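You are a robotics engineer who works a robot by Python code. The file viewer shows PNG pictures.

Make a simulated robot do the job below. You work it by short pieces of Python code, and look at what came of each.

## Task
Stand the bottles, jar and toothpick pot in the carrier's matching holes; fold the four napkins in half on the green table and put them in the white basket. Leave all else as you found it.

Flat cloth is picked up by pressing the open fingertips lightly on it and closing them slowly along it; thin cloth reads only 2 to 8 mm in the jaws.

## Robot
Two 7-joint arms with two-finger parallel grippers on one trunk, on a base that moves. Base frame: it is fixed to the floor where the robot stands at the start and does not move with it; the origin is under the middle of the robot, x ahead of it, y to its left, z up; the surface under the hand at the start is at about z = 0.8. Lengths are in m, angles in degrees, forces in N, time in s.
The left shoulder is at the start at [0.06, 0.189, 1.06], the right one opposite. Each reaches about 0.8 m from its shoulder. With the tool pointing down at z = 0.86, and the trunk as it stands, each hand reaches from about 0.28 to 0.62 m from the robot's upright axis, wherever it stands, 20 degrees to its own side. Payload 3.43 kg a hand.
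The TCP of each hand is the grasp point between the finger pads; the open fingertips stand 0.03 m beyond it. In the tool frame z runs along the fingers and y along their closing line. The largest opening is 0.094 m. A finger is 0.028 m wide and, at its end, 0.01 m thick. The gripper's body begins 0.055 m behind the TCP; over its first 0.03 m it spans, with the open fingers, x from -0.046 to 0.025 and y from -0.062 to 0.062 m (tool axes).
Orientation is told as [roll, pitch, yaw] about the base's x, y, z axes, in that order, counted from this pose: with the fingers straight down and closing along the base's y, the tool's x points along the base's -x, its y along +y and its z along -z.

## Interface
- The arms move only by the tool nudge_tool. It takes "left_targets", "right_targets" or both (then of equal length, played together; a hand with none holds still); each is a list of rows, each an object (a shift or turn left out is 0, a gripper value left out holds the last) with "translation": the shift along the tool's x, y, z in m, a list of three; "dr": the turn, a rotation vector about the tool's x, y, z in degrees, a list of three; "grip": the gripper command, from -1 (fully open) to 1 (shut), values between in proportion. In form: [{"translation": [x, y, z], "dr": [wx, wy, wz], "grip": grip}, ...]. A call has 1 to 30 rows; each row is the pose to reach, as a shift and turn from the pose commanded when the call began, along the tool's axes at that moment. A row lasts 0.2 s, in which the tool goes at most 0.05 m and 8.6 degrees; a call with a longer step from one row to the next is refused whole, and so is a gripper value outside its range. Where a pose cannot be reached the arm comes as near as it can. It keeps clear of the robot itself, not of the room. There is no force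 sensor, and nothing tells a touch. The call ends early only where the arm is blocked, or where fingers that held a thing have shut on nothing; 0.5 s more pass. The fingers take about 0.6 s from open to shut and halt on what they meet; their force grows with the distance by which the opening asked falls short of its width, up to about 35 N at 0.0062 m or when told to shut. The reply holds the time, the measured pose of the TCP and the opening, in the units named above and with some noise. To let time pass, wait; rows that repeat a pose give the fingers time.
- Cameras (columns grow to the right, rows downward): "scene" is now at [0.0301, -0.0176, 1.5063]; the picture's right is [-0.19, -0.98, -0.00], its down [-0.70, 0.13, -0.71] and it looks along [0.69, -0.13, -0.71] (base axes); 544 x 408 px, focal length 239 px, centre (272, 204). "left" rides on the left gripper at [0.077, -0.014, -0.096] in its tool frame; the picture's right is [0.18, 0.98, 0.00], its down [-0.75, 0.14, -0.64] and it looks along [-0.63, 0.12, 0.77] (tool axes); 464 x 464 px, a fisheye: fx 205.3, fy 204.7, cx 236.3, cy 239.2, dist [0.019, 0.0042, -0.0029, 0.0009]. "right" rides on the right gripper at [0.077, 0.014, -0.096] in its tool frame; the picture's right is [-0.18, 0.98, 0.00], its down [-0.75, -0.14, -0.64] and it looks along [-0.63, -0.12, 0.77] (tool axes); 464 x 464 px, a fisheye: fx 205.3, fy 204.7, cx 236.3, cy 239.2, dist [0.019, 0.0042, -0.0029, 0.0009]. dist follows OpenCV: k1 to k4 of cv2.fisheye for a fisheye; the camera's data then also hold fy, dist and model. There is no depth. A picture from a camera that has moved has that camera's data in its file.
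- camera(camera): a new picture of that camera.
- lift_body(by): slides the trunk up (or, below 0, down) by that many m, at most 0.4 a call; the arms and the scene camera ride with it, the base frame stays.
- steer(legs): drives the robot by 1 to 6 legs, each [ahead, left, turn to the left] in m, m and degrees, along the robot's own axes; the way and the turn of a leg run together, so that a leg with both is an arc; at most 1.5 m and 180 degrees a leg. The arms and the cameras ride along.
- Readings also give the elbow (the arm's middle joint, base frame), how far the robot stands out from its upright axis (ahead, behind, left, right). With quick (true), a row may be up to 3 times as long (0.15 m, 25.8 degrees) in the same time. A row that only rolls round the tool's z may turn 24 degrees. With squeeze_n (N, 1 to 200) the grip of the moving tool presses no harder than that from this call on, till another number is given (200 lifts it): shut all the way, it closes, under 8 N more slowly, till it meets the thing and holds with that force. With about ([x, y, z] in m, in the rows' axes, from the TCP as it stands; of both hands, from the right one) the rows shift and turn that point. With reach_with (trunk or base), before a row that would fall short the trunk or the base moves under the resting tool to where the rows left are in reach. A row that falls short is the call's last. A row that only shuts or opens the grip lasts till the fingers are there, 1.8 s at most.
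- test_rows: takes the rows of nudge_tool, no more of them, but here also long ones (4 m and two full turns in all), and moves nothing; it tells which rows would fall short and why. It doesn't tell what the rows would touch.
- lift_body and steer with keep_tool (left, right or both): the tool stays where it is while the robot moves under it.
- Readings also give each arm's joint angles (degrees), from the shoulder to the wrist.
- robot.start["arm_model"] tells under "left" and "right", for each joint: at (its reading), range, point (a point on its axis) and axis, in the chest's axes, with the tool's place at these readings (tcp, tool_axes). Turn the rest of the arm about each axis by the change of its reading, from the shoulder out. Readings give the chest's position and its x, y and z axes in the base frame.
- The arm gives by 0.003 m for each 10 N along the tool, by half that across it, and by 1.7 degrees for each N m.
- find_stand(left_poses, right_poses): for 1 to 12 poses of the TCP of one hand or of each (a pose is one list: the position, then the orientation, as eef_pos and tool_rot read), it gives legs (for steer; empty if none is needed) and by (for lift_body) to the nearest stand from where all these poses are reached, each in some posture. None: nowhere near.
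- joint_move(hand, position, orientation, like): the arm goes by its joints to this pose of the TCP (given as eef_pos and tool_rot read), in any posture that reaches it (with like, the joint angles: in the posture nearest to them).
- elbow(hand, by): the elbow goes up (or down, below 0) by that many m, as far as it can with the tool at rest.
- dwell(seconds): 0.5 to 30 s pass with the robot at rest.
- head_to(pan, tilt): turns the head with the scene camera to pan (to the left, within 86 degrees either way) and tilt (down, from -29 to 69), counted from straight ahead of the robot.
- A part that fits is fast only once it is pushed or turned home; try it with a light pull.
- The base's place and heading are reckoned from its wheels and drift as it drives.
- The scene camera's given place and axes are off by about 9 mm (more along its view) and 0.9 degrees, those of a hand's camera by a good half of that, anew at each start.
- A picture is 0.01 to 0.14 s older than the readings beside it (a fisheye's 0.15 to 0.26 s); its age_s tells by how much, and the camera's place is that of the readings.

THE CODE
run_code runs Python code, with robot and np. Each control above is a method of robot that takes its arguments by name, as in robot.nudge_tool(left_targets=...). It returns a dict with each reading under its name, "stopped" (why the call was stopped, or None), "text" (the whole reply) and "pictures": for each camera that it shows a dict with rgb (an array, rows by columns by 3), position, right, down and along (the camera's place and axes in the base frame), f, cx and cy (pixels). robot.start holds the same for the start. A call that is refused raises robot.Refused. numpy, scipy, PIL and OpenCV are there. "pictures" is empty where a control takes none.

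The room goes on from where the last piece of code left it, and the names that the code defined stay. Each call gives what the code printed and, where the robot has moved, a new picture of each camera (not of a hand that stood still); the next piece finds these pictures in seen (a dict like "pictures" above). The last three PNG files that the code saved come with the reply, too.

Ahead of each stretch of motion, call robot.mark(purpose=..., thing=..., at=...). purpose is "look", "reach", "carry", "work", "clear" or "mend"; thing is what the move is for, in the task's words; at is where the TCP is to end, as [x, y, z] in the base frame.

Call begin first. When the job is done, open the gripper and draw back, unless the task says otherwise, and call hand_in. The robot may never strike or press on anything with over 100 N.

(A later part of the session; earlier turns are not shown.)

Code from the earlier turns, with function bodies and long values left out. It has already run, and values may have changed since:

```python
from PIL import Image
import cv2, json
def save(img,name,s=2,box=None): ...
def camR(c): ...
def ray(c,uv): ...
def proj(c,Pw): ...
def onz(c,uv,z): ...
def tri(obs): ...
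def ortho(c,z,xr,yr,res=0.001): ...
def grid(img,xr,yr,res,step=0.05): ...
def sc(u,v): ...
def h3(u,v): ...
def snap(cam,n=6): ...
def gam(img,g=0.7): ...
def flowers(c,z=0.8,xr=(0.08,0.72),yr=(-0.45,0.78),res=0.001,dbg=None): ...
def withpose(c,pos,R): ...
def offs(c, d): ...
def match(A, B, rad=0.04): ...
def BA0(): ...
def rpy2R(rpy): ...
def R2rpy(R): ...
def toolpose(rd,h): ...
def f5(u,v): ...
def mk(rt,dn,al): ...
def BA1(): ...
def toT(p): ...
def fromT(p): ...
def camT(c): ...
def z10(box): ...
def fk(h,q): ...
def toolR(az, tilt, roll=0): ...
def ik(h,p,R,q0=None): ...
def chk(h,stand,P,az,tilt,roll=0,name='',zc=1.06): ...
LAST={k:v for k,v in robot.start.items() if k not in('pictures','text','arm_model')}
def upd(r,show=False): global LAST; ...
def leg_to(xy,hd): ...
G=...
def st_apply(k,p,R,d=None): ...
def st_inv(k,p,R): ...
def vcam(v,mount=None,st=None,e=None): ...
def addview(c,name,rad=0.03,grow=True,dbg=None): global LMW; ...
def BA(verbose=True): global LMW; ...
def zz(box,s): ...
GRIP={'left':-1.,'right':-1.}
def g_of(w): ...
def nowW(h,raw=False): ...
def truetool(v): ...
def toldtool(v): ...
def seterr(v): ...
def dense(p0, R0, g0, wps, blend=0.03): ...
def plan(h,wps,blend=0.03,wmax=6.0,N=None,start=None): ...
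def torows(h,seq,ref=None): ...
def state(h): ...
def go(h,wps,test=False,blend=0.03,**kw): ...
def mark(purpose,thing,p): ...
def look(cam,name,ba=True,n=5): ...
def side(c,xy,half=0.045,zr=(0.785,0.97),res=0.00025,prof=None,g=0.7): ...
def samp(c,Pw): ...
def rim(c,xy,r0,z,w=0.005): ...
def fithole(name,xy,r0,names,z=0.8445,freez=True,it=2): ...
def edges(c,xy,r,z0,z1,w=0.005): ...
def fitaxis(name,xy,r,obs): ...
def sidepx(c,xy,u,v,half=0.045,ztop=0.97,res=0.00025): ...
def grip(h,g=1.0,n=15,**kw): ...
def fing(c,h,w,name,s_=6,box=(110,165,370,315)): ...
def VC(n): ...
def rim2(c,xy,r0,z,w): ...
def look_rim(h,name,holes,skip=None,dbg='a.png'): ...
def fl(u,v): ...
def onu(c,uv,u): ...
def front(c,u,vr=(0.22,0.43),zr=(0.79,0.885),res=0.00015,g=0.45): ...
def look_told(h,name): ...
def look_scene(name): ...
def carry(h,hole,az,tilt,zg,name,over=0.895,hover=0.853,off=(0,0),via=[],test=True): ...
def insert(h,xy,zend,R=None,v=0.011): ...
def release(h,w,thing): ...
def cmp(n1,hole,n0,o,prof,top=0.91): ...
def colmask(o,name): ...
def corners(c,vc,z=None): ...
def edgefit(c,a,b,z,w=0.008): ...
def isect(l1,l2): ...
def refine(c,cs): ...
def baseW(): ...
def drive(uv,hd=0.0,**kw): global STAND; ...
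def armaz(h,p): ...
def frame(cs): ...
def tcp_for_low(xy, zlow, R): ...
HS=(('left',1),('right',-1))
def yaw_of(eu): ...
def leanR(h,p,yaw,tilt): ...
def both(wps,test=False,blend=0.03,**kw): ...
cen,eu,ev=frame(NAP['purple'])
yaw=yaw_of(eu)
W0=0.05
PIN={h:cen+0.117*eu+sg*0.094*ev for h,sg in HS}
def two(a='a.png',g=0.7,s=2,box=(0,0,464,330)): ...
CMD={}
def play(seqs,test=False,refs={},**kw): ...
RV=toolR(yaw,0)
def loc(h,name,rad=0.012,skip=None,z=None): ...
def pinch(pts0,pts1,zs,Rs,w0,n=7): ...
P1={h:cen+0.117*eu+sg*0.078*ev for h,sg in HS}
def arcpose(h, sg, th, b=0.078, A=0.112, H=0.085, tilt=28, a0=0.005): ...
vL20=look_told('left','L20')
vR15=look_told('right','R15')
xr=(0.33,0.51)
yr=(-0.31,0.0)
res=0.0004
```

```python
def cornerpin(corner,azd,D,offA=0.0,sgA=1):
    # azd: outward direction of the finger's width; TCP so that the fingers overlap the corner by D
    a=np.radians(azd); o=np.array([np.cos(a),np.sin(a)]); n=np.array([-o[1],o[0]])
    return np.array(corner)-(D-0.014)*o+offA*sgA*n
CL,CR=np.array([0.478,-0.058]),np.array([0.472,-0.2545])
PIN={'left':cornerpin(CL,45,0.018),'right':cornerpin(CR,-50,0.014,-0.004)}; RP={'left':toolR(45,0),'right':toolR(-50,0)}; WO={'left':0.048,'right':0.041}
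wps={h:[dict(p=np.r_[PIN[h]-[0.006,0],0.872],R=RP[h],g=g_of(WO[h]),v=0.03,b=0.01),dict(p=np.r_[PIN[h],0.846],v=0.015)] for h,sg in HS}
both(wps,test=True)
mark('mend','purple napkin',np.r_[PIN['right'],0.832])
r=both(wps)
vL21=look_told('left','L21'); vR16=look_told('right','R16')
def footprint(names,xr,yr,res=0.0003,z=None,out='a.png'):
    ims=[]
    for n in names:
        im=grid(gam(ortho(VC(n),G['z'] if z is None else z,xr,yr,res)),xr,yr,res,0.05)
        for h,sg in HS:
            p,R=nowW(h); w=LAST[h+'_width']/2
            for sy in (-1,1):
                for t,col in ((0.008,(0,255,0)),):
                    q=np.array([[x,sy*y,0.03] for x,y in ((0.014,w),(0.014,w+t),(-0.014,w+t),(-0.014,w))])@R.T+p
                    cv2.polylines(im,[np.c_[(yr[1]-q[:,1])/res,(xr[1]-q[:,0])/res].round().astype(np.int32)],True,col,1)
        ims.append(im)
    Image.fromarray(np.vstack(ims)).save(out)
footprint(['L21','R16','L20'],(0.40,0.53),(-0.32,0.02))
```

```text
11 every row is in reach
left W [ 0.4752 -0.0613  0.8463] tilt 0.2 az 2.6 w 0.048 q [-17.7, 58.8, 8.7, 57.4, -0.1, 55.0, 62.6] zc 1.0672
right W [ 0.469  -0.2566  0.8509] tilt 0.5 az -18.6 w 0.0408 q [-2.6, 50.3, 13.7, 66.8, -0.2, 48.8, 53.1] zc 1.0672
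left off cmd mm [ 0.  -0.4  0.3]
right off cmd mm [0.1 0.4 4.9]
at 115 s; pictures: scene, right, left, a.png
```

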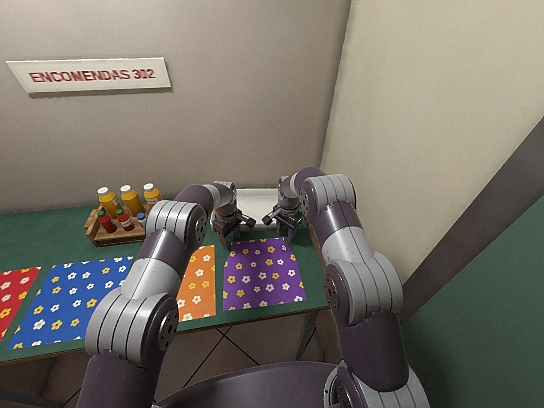

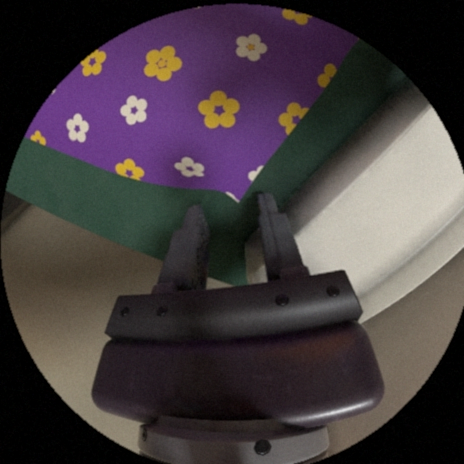

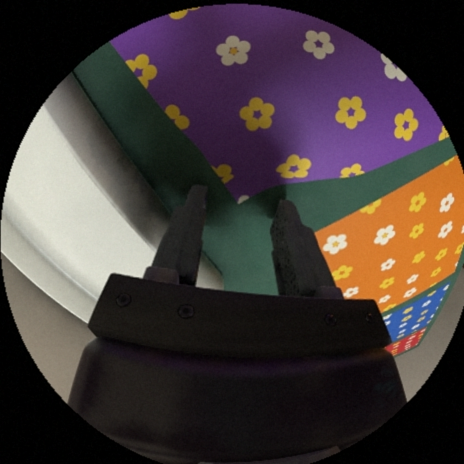

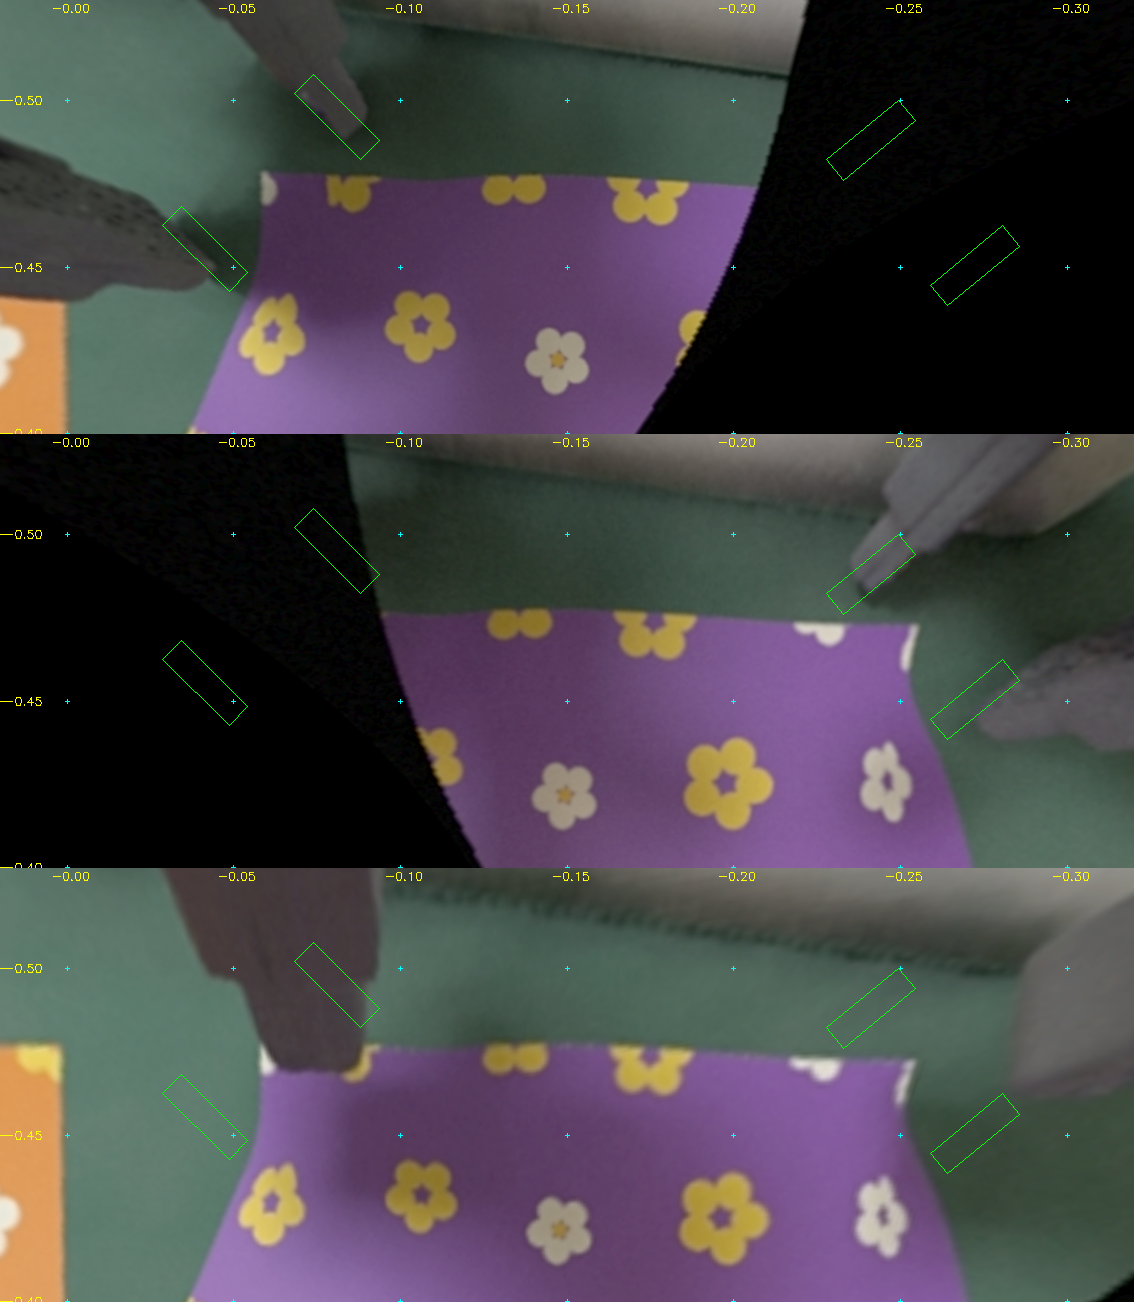

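```python
PIN['right']=np.array([0.4655,-0.2607]); RP['right']=toolR(-57,0); g=GRIP['right']
p0=CMD['right'][0]
sr=[(np.r_[p0[:2],0.854],toolR(-50,0),g),(np.r_[0.462,-0.259,0.854],toolR(-54,0),g),(np.r_[0.460,-0.2607,0.846],RP['right'],g),(np.r_[0.462,-0.2607,0.840],RP['right'],g),(np.r_[PIN['right'],0.838],RP['right'],g),(np.r_[PIN['right'],0.8345],RP['right'],g),(np.r_[PIN['right'],0.832],RP['right'],g)]
sl=[(np.r_[PIN['left'],z],RP['left'],GRIP['left']) for z in (0.845,0.843,0.841,0.839,0.8365,0.8335,0.831)]
r=play({'left':sl,'right':sr},refs=dict(CMD))
vL22=look_told('left','L22'); vR17=look_told('right','R17')
footprint(['L22','R17'],(0.40,0.53),(-0.32,0.02)); two('b.png',s=3,box=(90,110,390,300))
```

```text
left W [ 0.4759 -0.0615  0.8344] tilt 0.3 az 17.2 w 0.048 q [-17.7, 60.0, 9.0, 56.7, -0.1, 54.0, 62.6] zc 1.0673
right W [ 0.4653 -0.2611  0.8353] tilt 0.1 az -81.7 w 0.0411 q [-2.1, 51.3, 14.6, 66.9, -0.1, 47.2, 59.5] zc 1.0673
left off cmd mm [ 0.7 -0.7  3.4]
right off cmd mm [-0.2 -0.4  3.3]
at 117 s; pictures: scene, right, left, a.png, b.png
```

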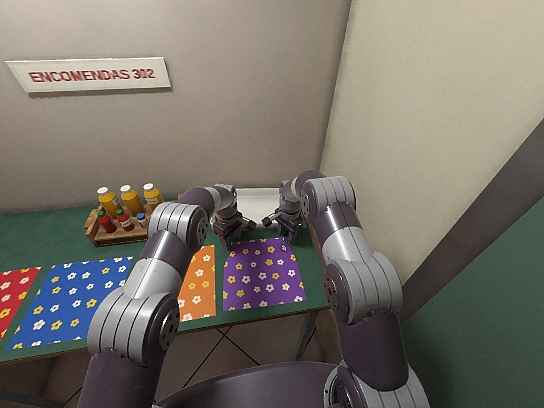

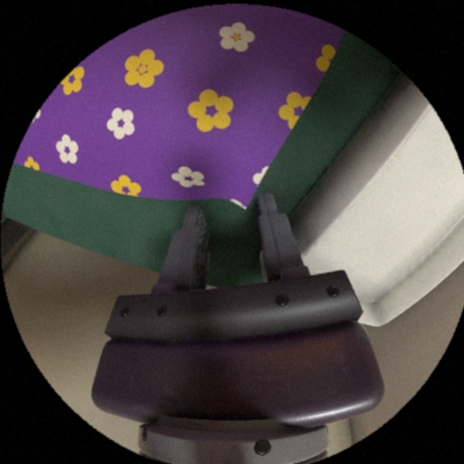

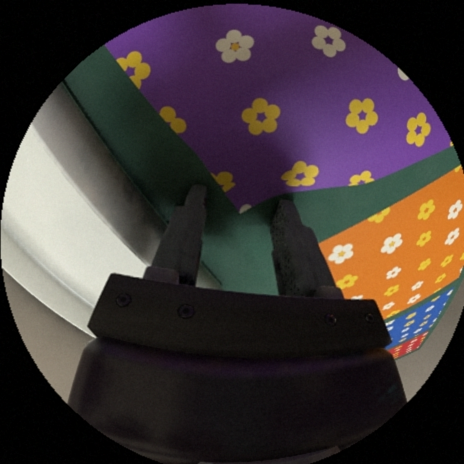

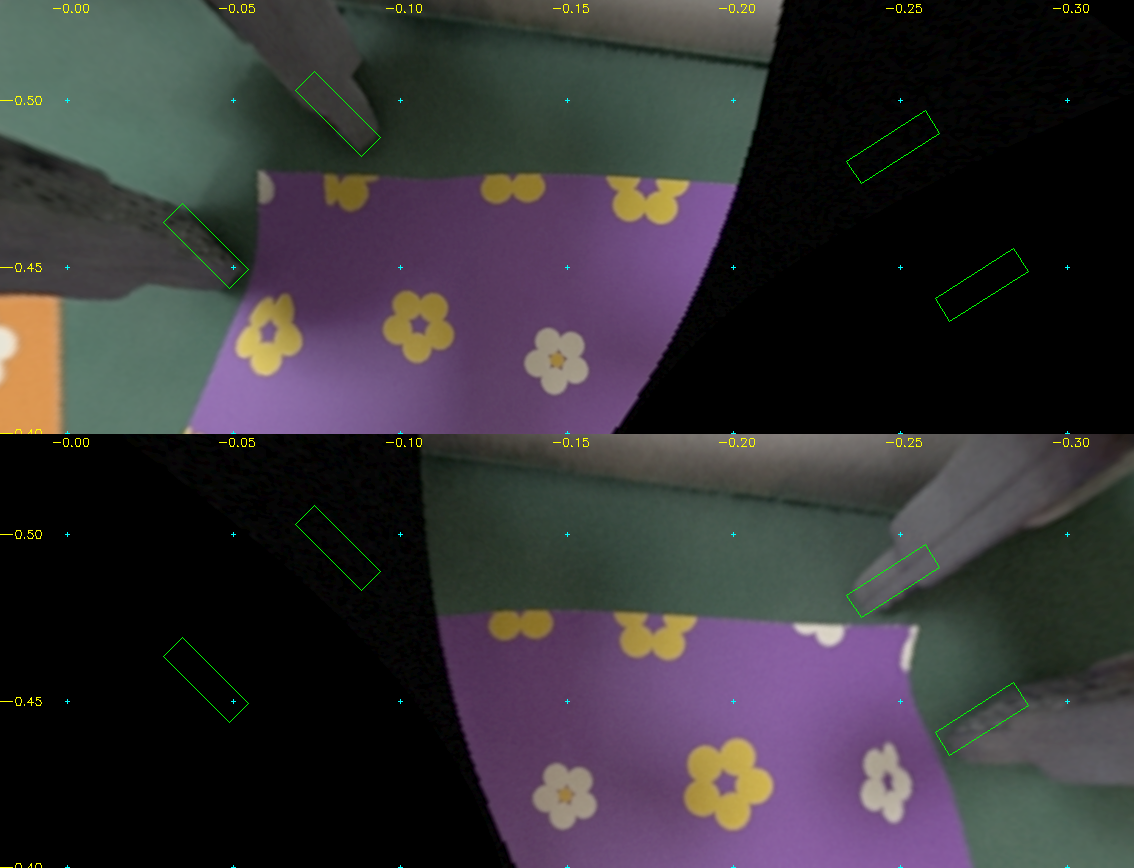

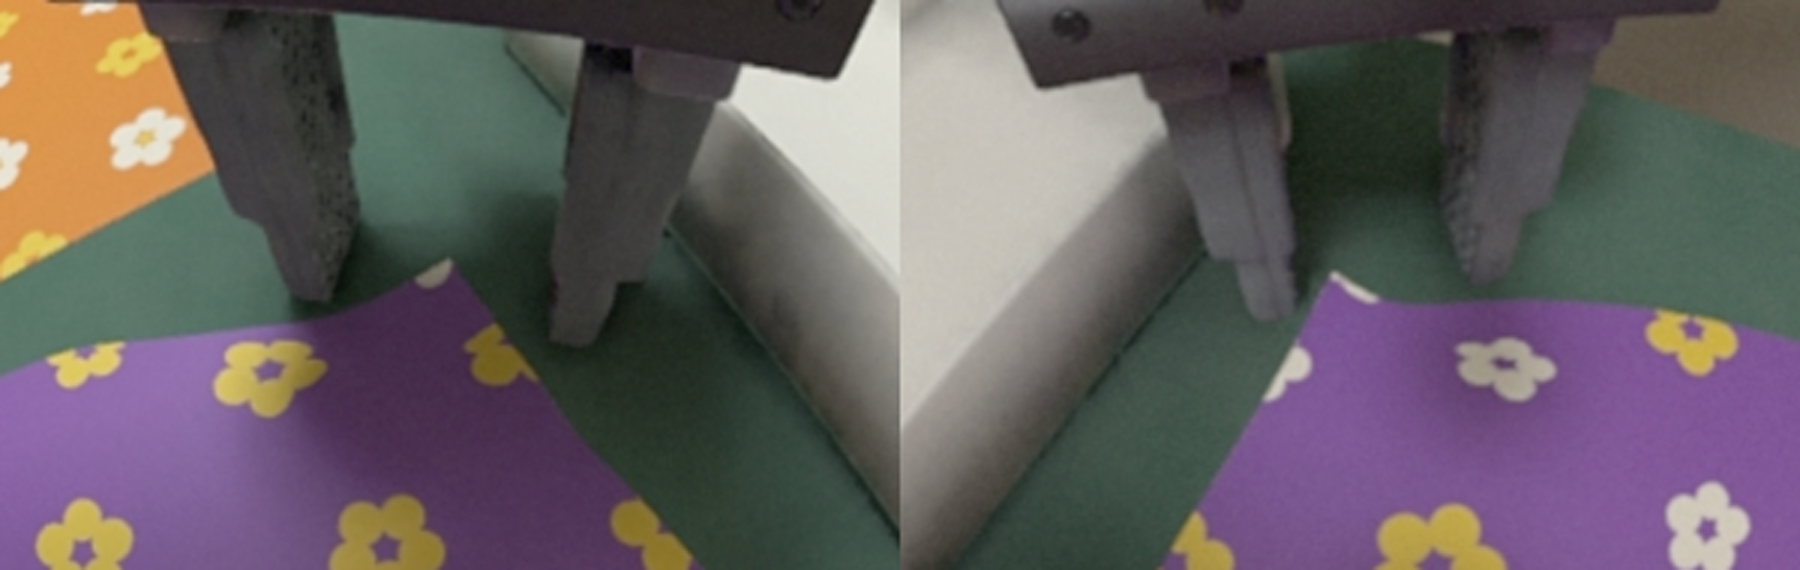

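```python
def pinch(pts0,pts1,zs,Rs,w0,n=7):
    seqs={}
    for h in pts0:
        s=[]
        for k in range(1,n+1):
            f=k/n; s.append((np.r_[pts0[h]+(pts1[h]-pts0[h])*f,zs[h]],Rs[h],g_of(w0[h]*(1-f))))
        s.append(s[-1]); seqs[h]=s
    return play(seqs,refs=dict(CMD),squeeze_n=200)
P1={'left':PIN['left'].copy(),'right':PIN['right']+0.005*np.array([0.84,0.545])}
r=pinch(PIN,P1,{'left':0.8322,'right':0.8332},RP,WO)
two(s=3,box=(90,80,390,300))
```

```text
left W [ 0.4762 -0.0614  0.8343] tilt 0.1 az 109.6 w 0.0012 q [-17.6, 60.5, 8.7, 56.2, -0.1, 54.6, 62.5] zc 1.067
right W [ 0.4686 -0.2587  0.8353] tilt 0.4 az -164.4 w 0.0018 q [-2.3, 52.5, 13.8, 65.5, -0.1, 48.6, 59.4] zc 1.067
left off cmd mm [ 1.  -0.6  2.1]
right off cmd mm [-1.1 -0.7  2.1]
at 120 s; pictures: scene, right, left, a.png
```

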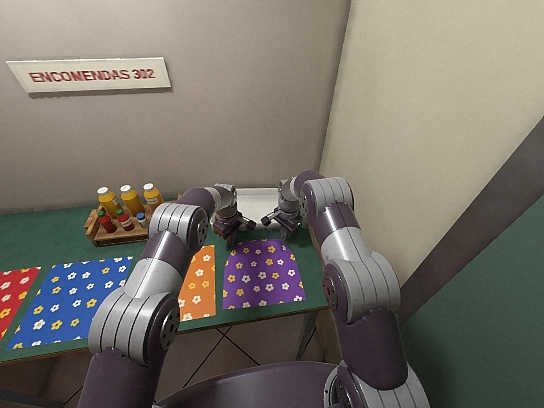

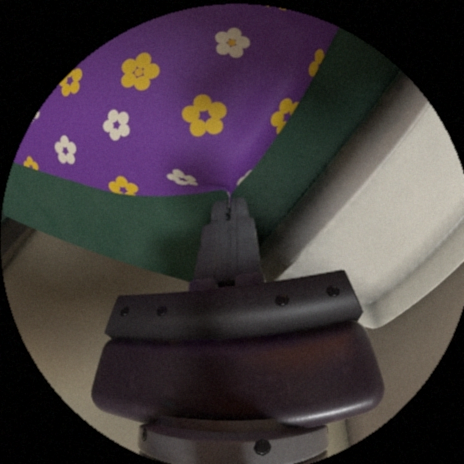

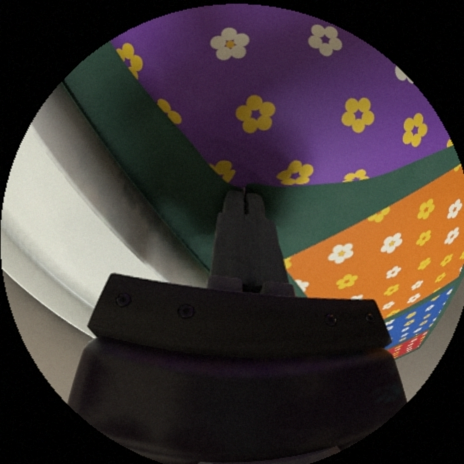

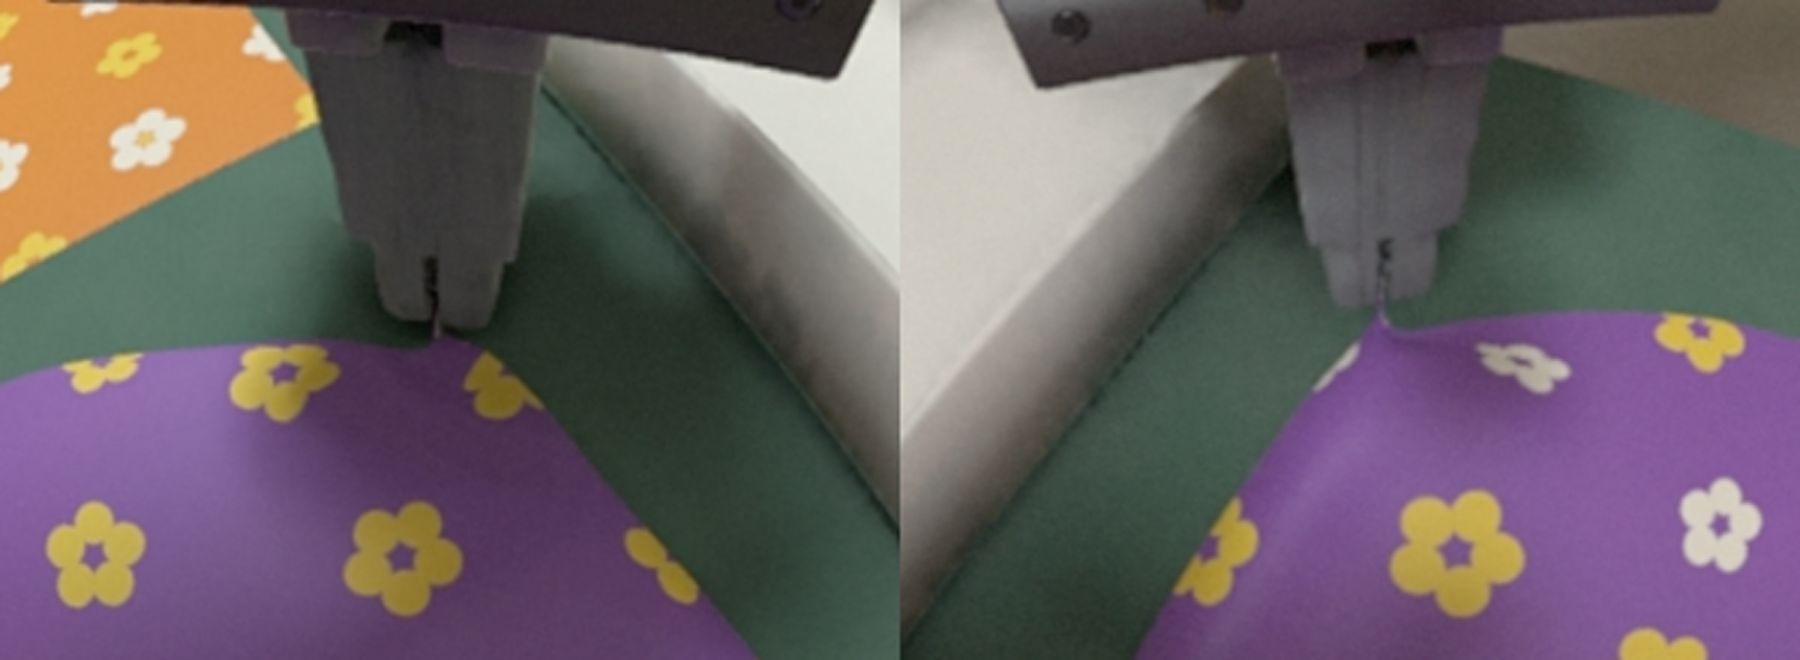

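```python
ZT_={'left':0.8344,'right':0.8353}   # TCP z with the tips on the bare table
def foldseq(h,sg,cen,eu,ev,yaw0,yaw1,aend=-0.116,b1=0.116,H=0.085,zend=0.012,N=16):
    p0=CMD[h][0]; a0=(p0[:2]-cen)@eu; b0=abs((p0[:2]-cen)@ev); s=[]
    w=np.ones(N); w[0]=.4; w[1]=.75; w[-1]=.5; w[-2]=.8; ts=np.cumsum(w)/w.sum(); thE=1-np.arcsin(zend/H)/np.pi
    for t in ts:
        th=t*thE; f=(1-np.cos(np.pi*th))/(1-np.cos(np.pi*thE)); a=a0+(aend-a0)*f; b=b0+(b1-b0)*min(1,t/0.5)
        s.append((np.r_[cen+a*eu+sg*b*ev,ZT_[h]+H*np.sin(np.pi*th)],toolR(yaw0+(yaw1-yaw0)*t,0),1.0))
    return s
sq={'left':foldseq('left',1,cen,eu,ev,45,78),'right':foldseq('right',-1,cen,eu,ev,-57,-82)}
play(sq,test=True,refs=dict(CMD))
```

```text
16 every row is in reach
at 120 s; pictures: scene
```

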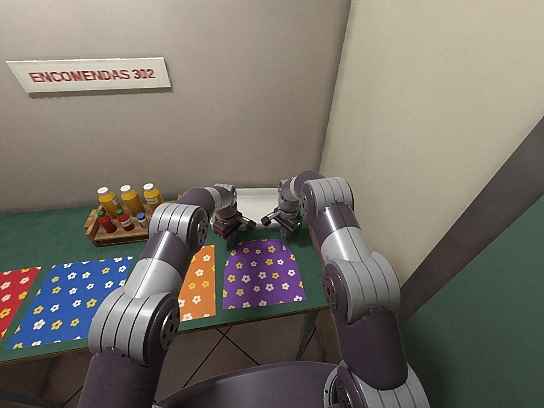

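```python
mark('work','purple napkin',sq['right'][-1][0])
r=play(sq,refs=dict(CMD))
vL23=look_told('left','L23'); vR18=look_told('right','R18')
footprint(['L23','R18'],(0.19,0.38),(-0.32,0.02),res=0.0004); two('b.png')
```

```text
left W [ 0.2407 -0.0348  0.8458] tilt 0.2 az -64.6 w 0.0012 q [-26.0, 16.2, 33.3, 111.4, 0.6, 18.9, 103.2] zc 1.067
right W [ 0.2313 -0.2667  0.8487] tilt 0.5 az -165.3 w 0.0018 q [-2.7, 10.4, 36.6, 117.8, -0.3, 15.7, 84.9] zc 1.067
left off cmd mm [ 0.9 -0.1 -0.6]
right off cmd mm [-0.4 -0.2  1.4]
at 124 s; pictures: scene, right, left, a.png, b.png
```

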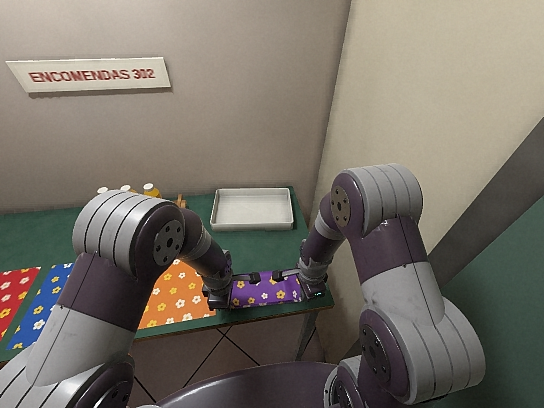

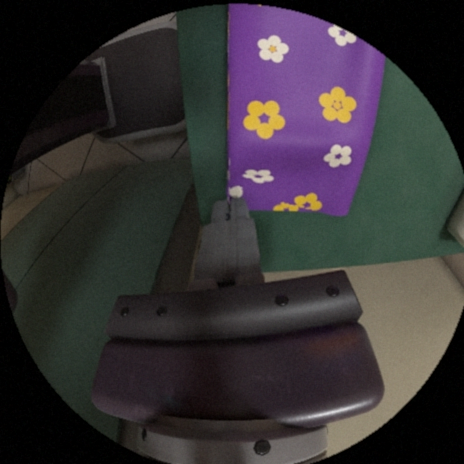

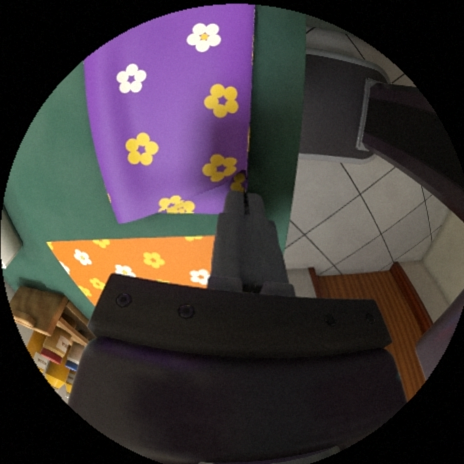

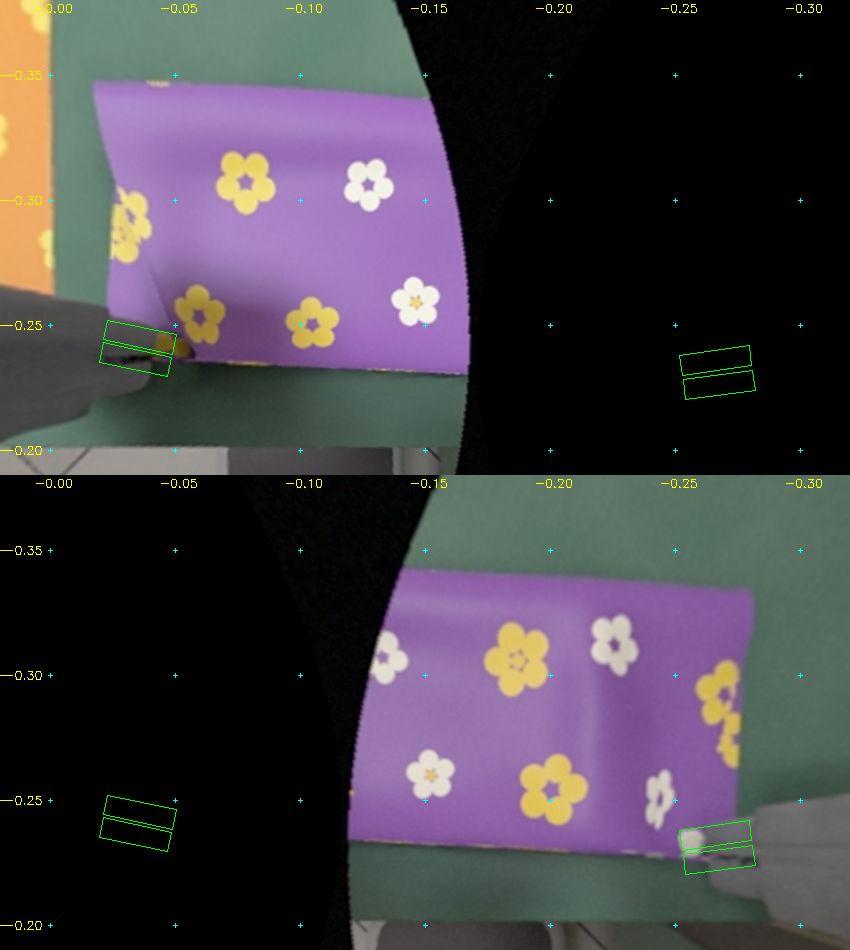

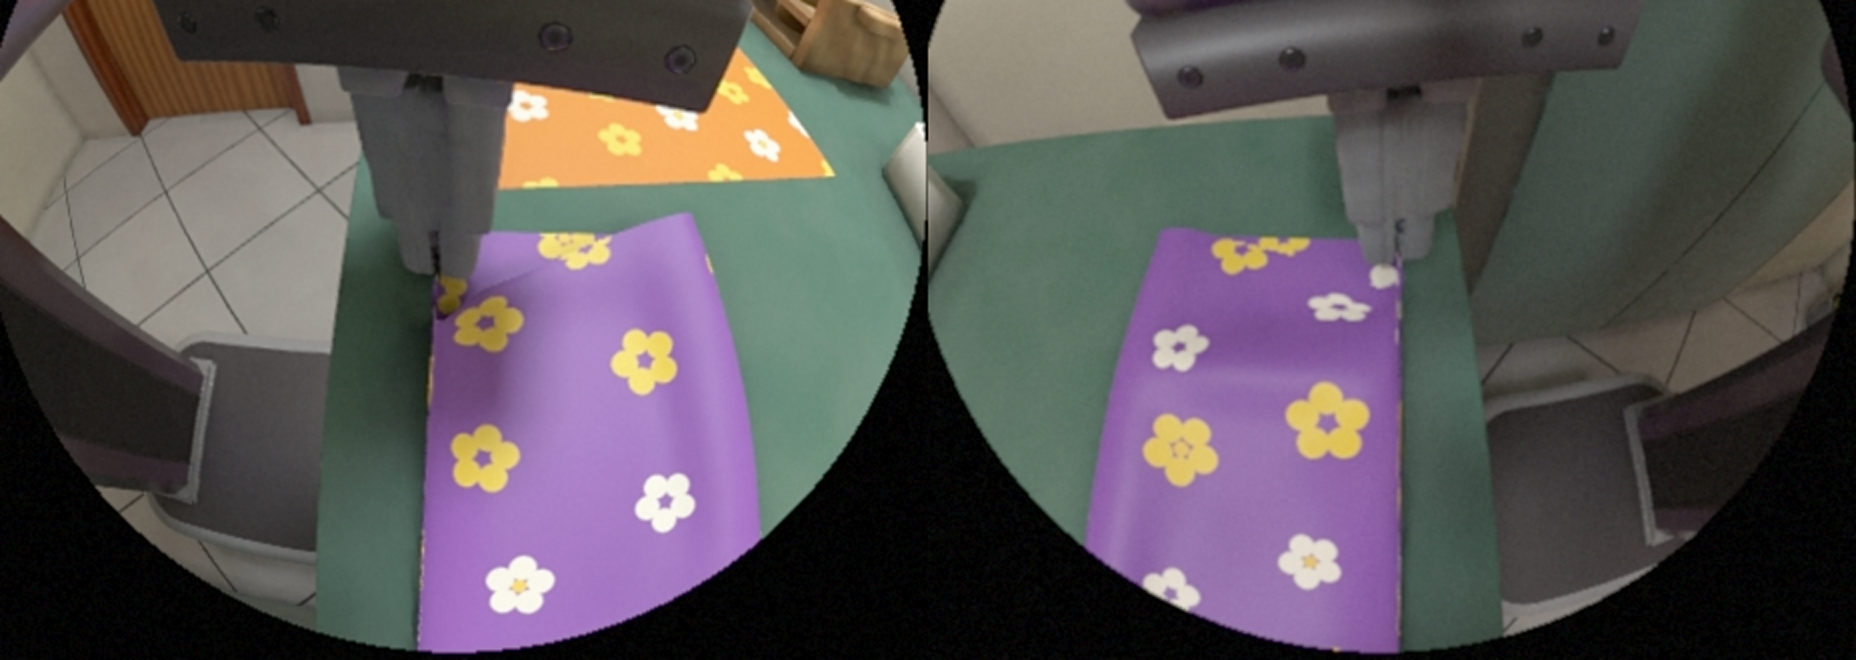

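```python
def ah(h,sg,pts,yaws,b=0.117):
    return [(np.r_[cen+a*eu+sg*b*ev,ZT_[h]+z],toolR(y,0),1.0) for (a,z),y in zip(pts,yaws)]
pts=[(-0.108,0.022),(-0.088,0.043),(-0.058,0.066),(-0.025,0.085),(0.005,0.096),(0.025,0.10),(0.025,0.098),(0.008,0.09),(-0.018,0.076),(-0.045,0.058),(-0.07,0.038),(-0.091,0.021),(-0.106,0.009),(-0.114,0.004)]
sq={'left':ah('left',1,pts,[78]*len(pts)),'right':ah('right',-1,pts,[-82]*len(pts))}
mark('mend','purple napkin',sq['right'][-1][0])
r=play(sq,refs=dict(CMD))
vL24=look_told('left','L24'); vR19=look_told('right','R19')
footprint(['L24','R19'],(0.19,0.38),(-0.32,0.02),res=0.0004); two('b.png')
```

```text
left W [ 0.2426 -0.034   0.8379] tilt 0.3 az -49.4 w 0.0012 q [-25.7, 17.3, 34.2, 110.3, 0.6, 17.9, 103.0] zc 1.067
right W [ 0.2334 -0.2678  0.8412] tilt 0.4 az -163.6 w 0.0018 q [-2.5, 11.7, 37.3, 116.8, -0.3, 14.6, 84.6] zc 1.067
left off cmd mm [ 0.7 -0.3 -0.5]
right off cmd mm [-0.3 -0.2  1.9]
at 127 s; pictures: scene, right, left, a.png, b.png
```

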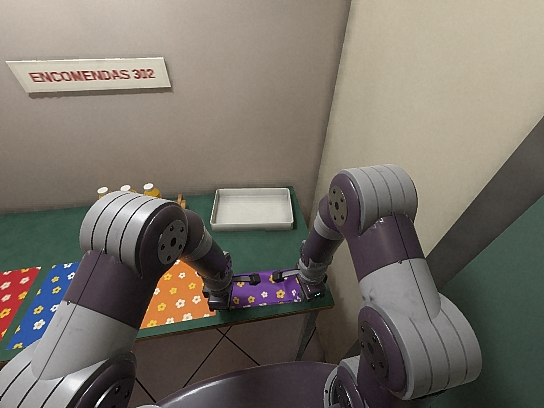

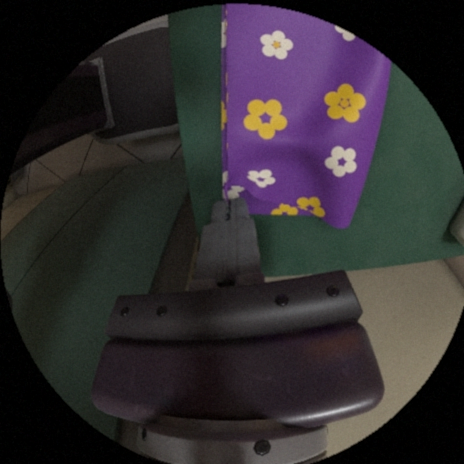

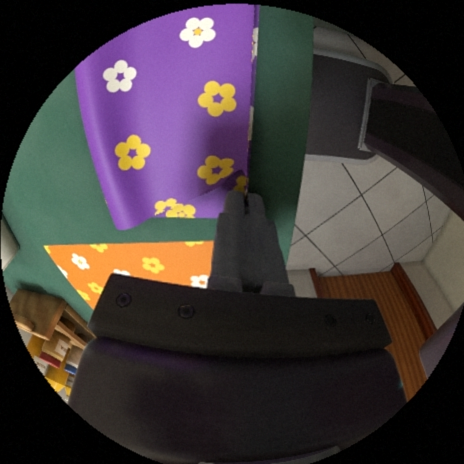

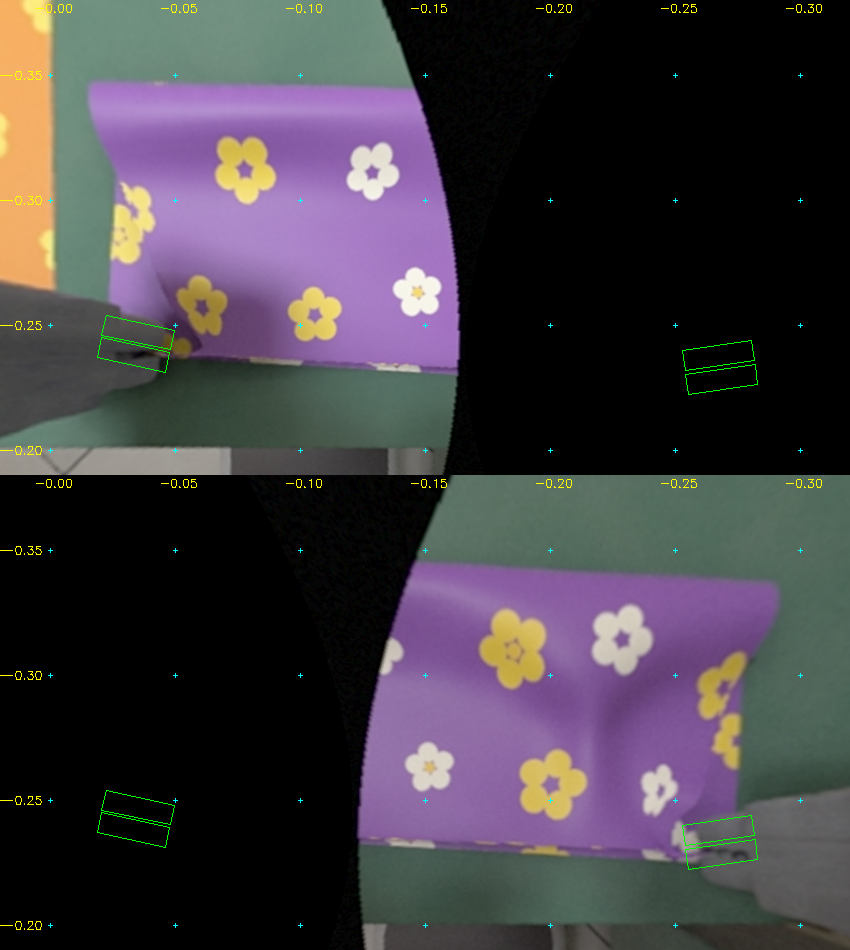

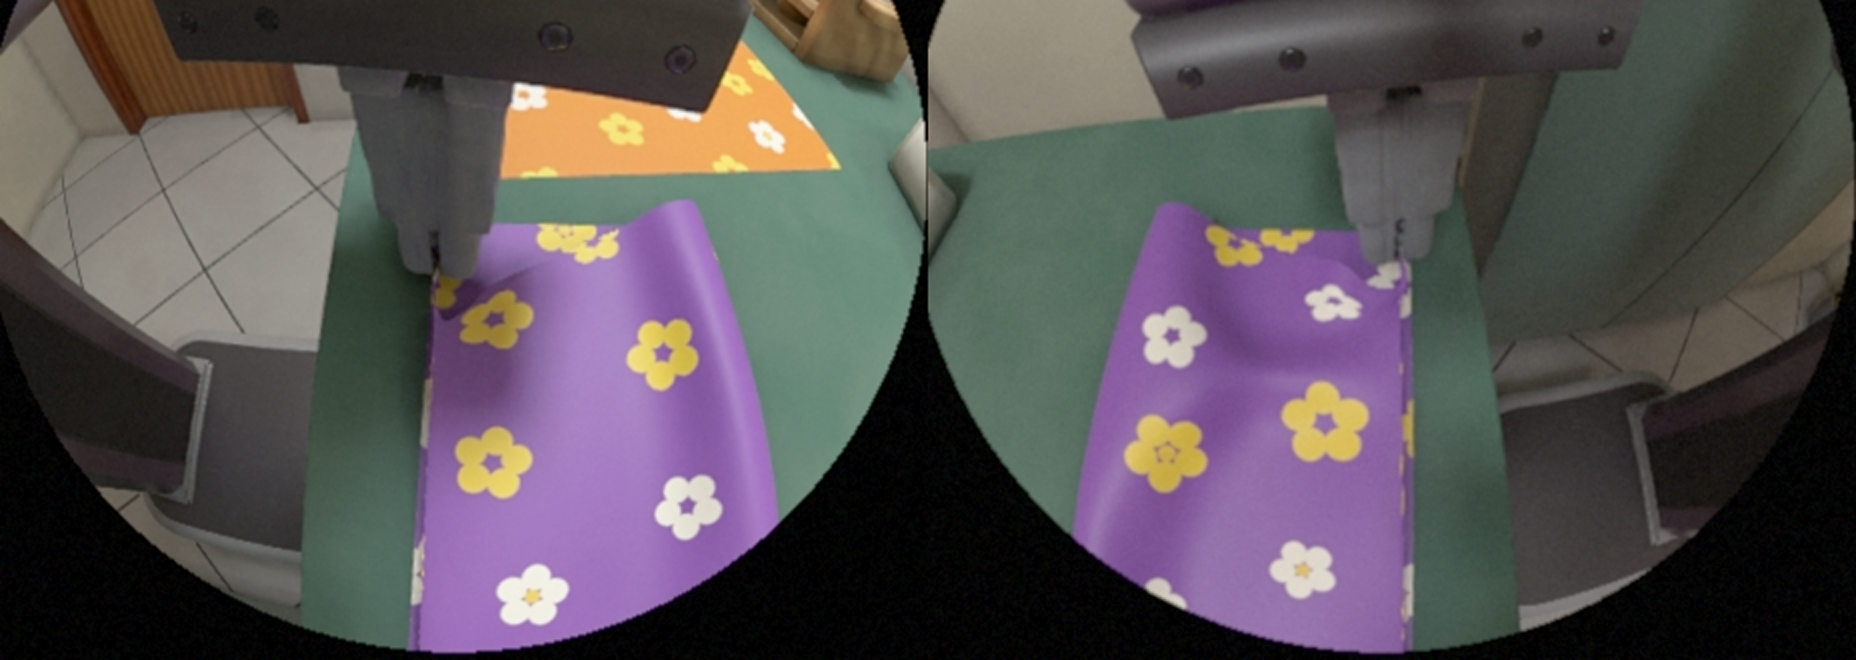

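```python
cs,_=snap('scene',10); save(gam(cs['rgb']),'a.png',12,(205,260,325,320))
save(np.hstack([gam(vL24['c']['rgb'],.6)[0:230,190:290][::-1,::-1],gam(vR19['c']['rgb'],.6)[0:230,190:290][::-1,::-1]]),'b.png',6)
```

```text
at 127 s; pictures: a.png, b.png
```

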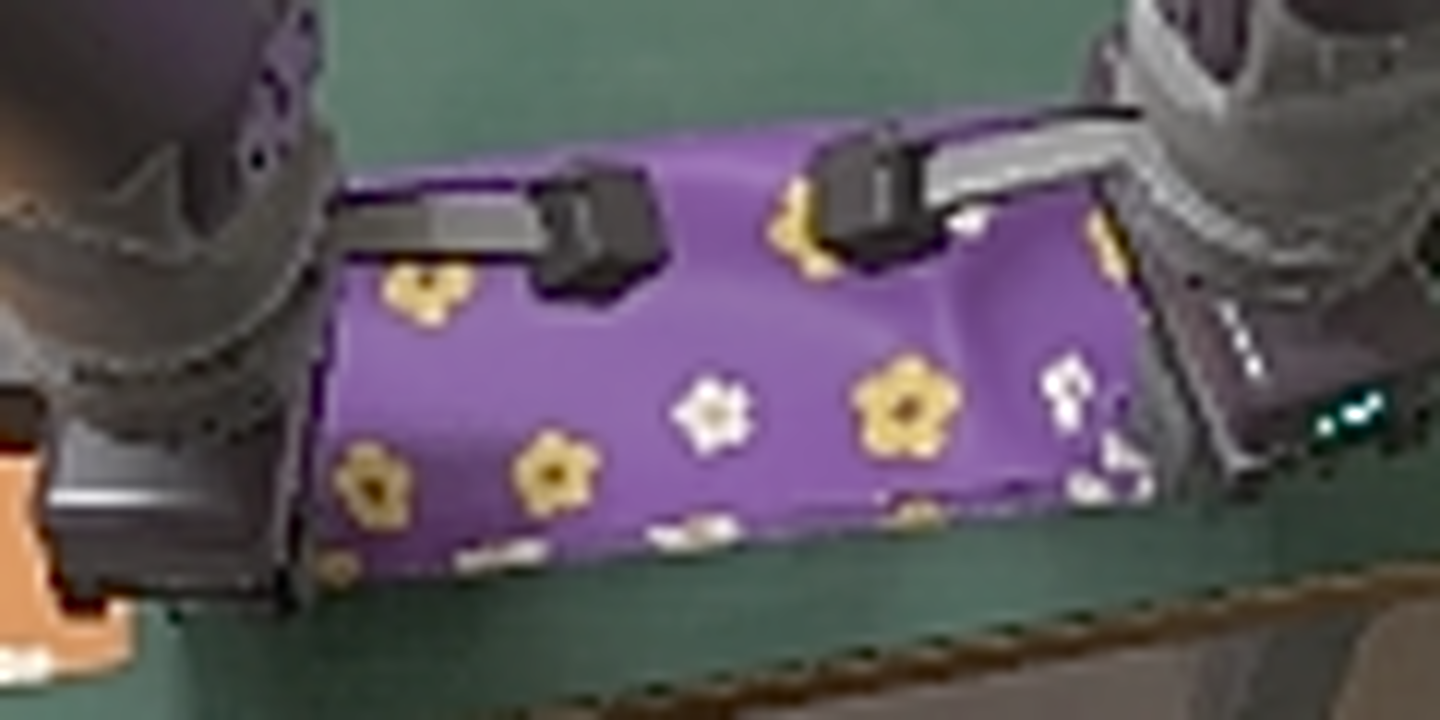

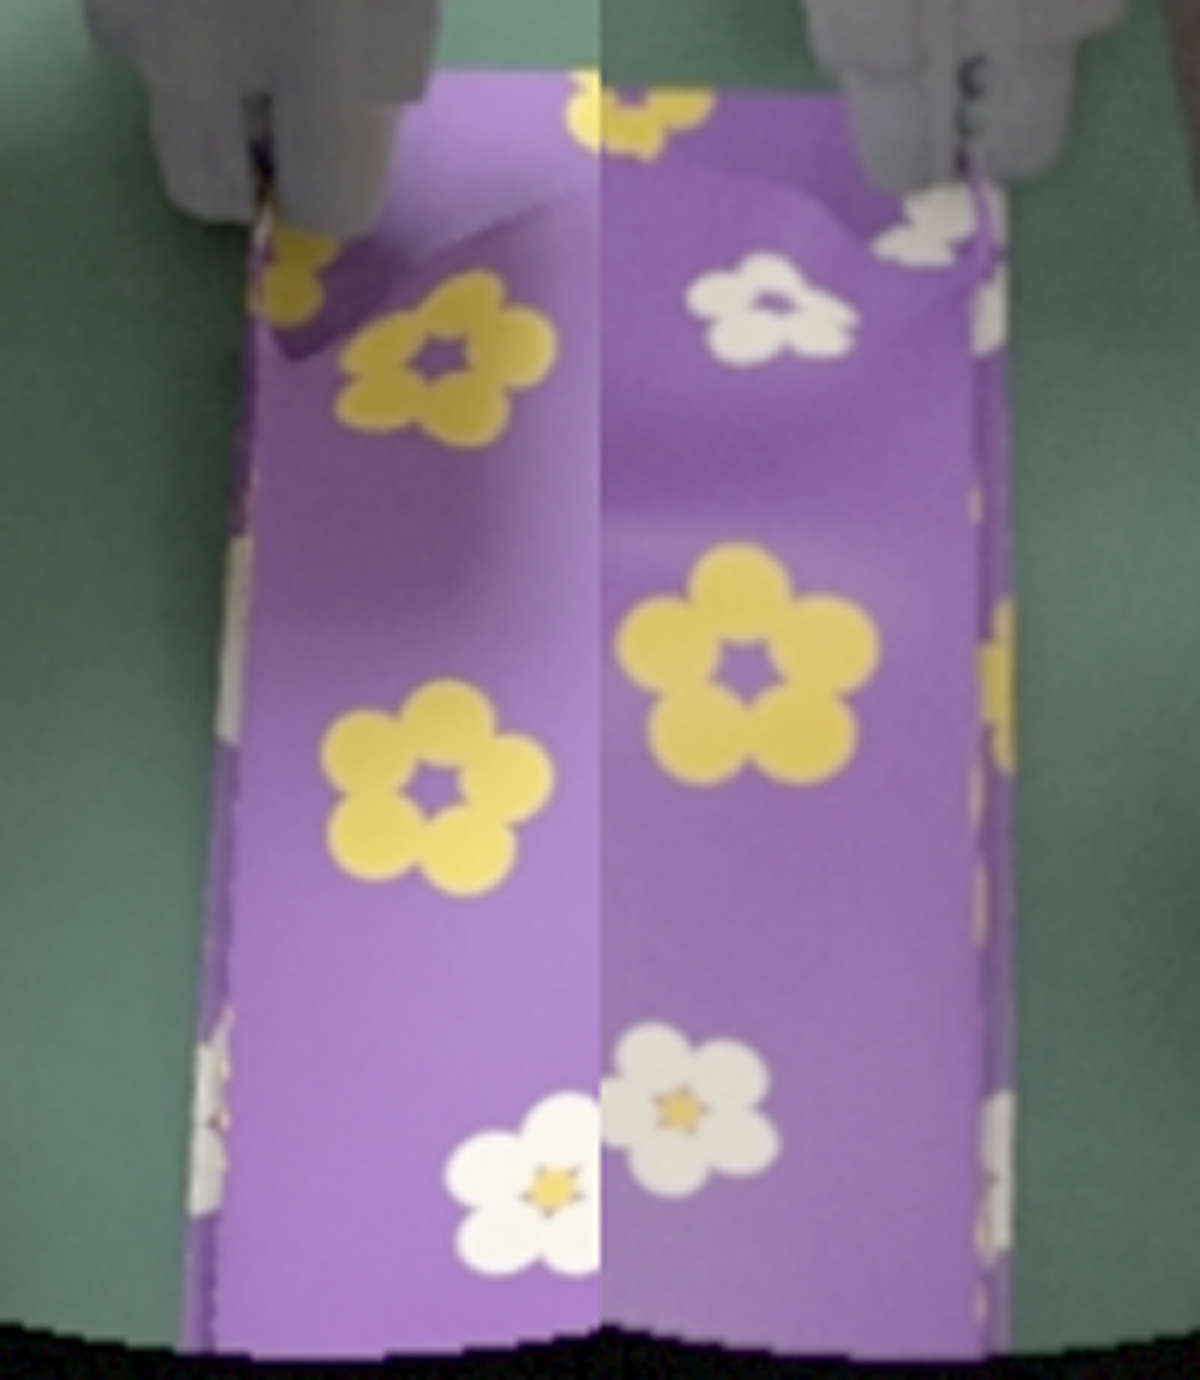

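```python
YW={'left':78,'right':-82}
def seq_release(h,w=0.022):
    p,R=CMD[h]; return [(p+[0,0,0.001],R,g_of(0.012)),(p+[0,0,0.002],R,g_of(w)),(p+[0,0,0.008],R,g_of(w)),(p+[0,0,0.022],R,g_of(w))]
sq={}
for h,sg in HS:
    s=seq_release(h); tg=np.r_[cen-0.02*eu+sg*0.116*ev,0.872]
    s+=plan(h,[dict(p=s[-1][0]+[0.012,0,0.02],v=0.025,b=0.015),dict(p=tg,g=g_of(0.045),v=0.03)],N=5,start=s[-1]); sq[h]=s
mark('clear','purple napkin',sq['right'][-1][0])
r=play(sq,refs=dict(CMD))
vL25=look_told('left','L25'); vR20=look_told('right','R20')
footprint(['L25','R20'],(0.19,0.38),(-0.32,0.02),res=0.0004); two('b.png')
cs,_=snap('scene',10); save(gam(cs['rgb']),'c.png',10,(205,250,325,320))
```

```text
left W [ 0.3364 -0.0379  0.8713] tilt 0.2 az -8.0 w 0.0453 q [-20.5, 26.4, 25.0, 94.2, 0.0, 34.2, 98.2] zc 1.067
right W [ 0.3269 -0.2696  0.8728] tilt 0.3 az -134.6 w 0.0447 q [-1.6, 20.9, 27.8, 100.6, -0.4, 30.8, 83.9] zc 1.067
left off cmd mm [ 0.6  0.1 -0.7]
right off cmd mm [-0.8  0.3  0.8]
at 129 s; pictures: scene, right, left, a.png, b.png, c.png
```

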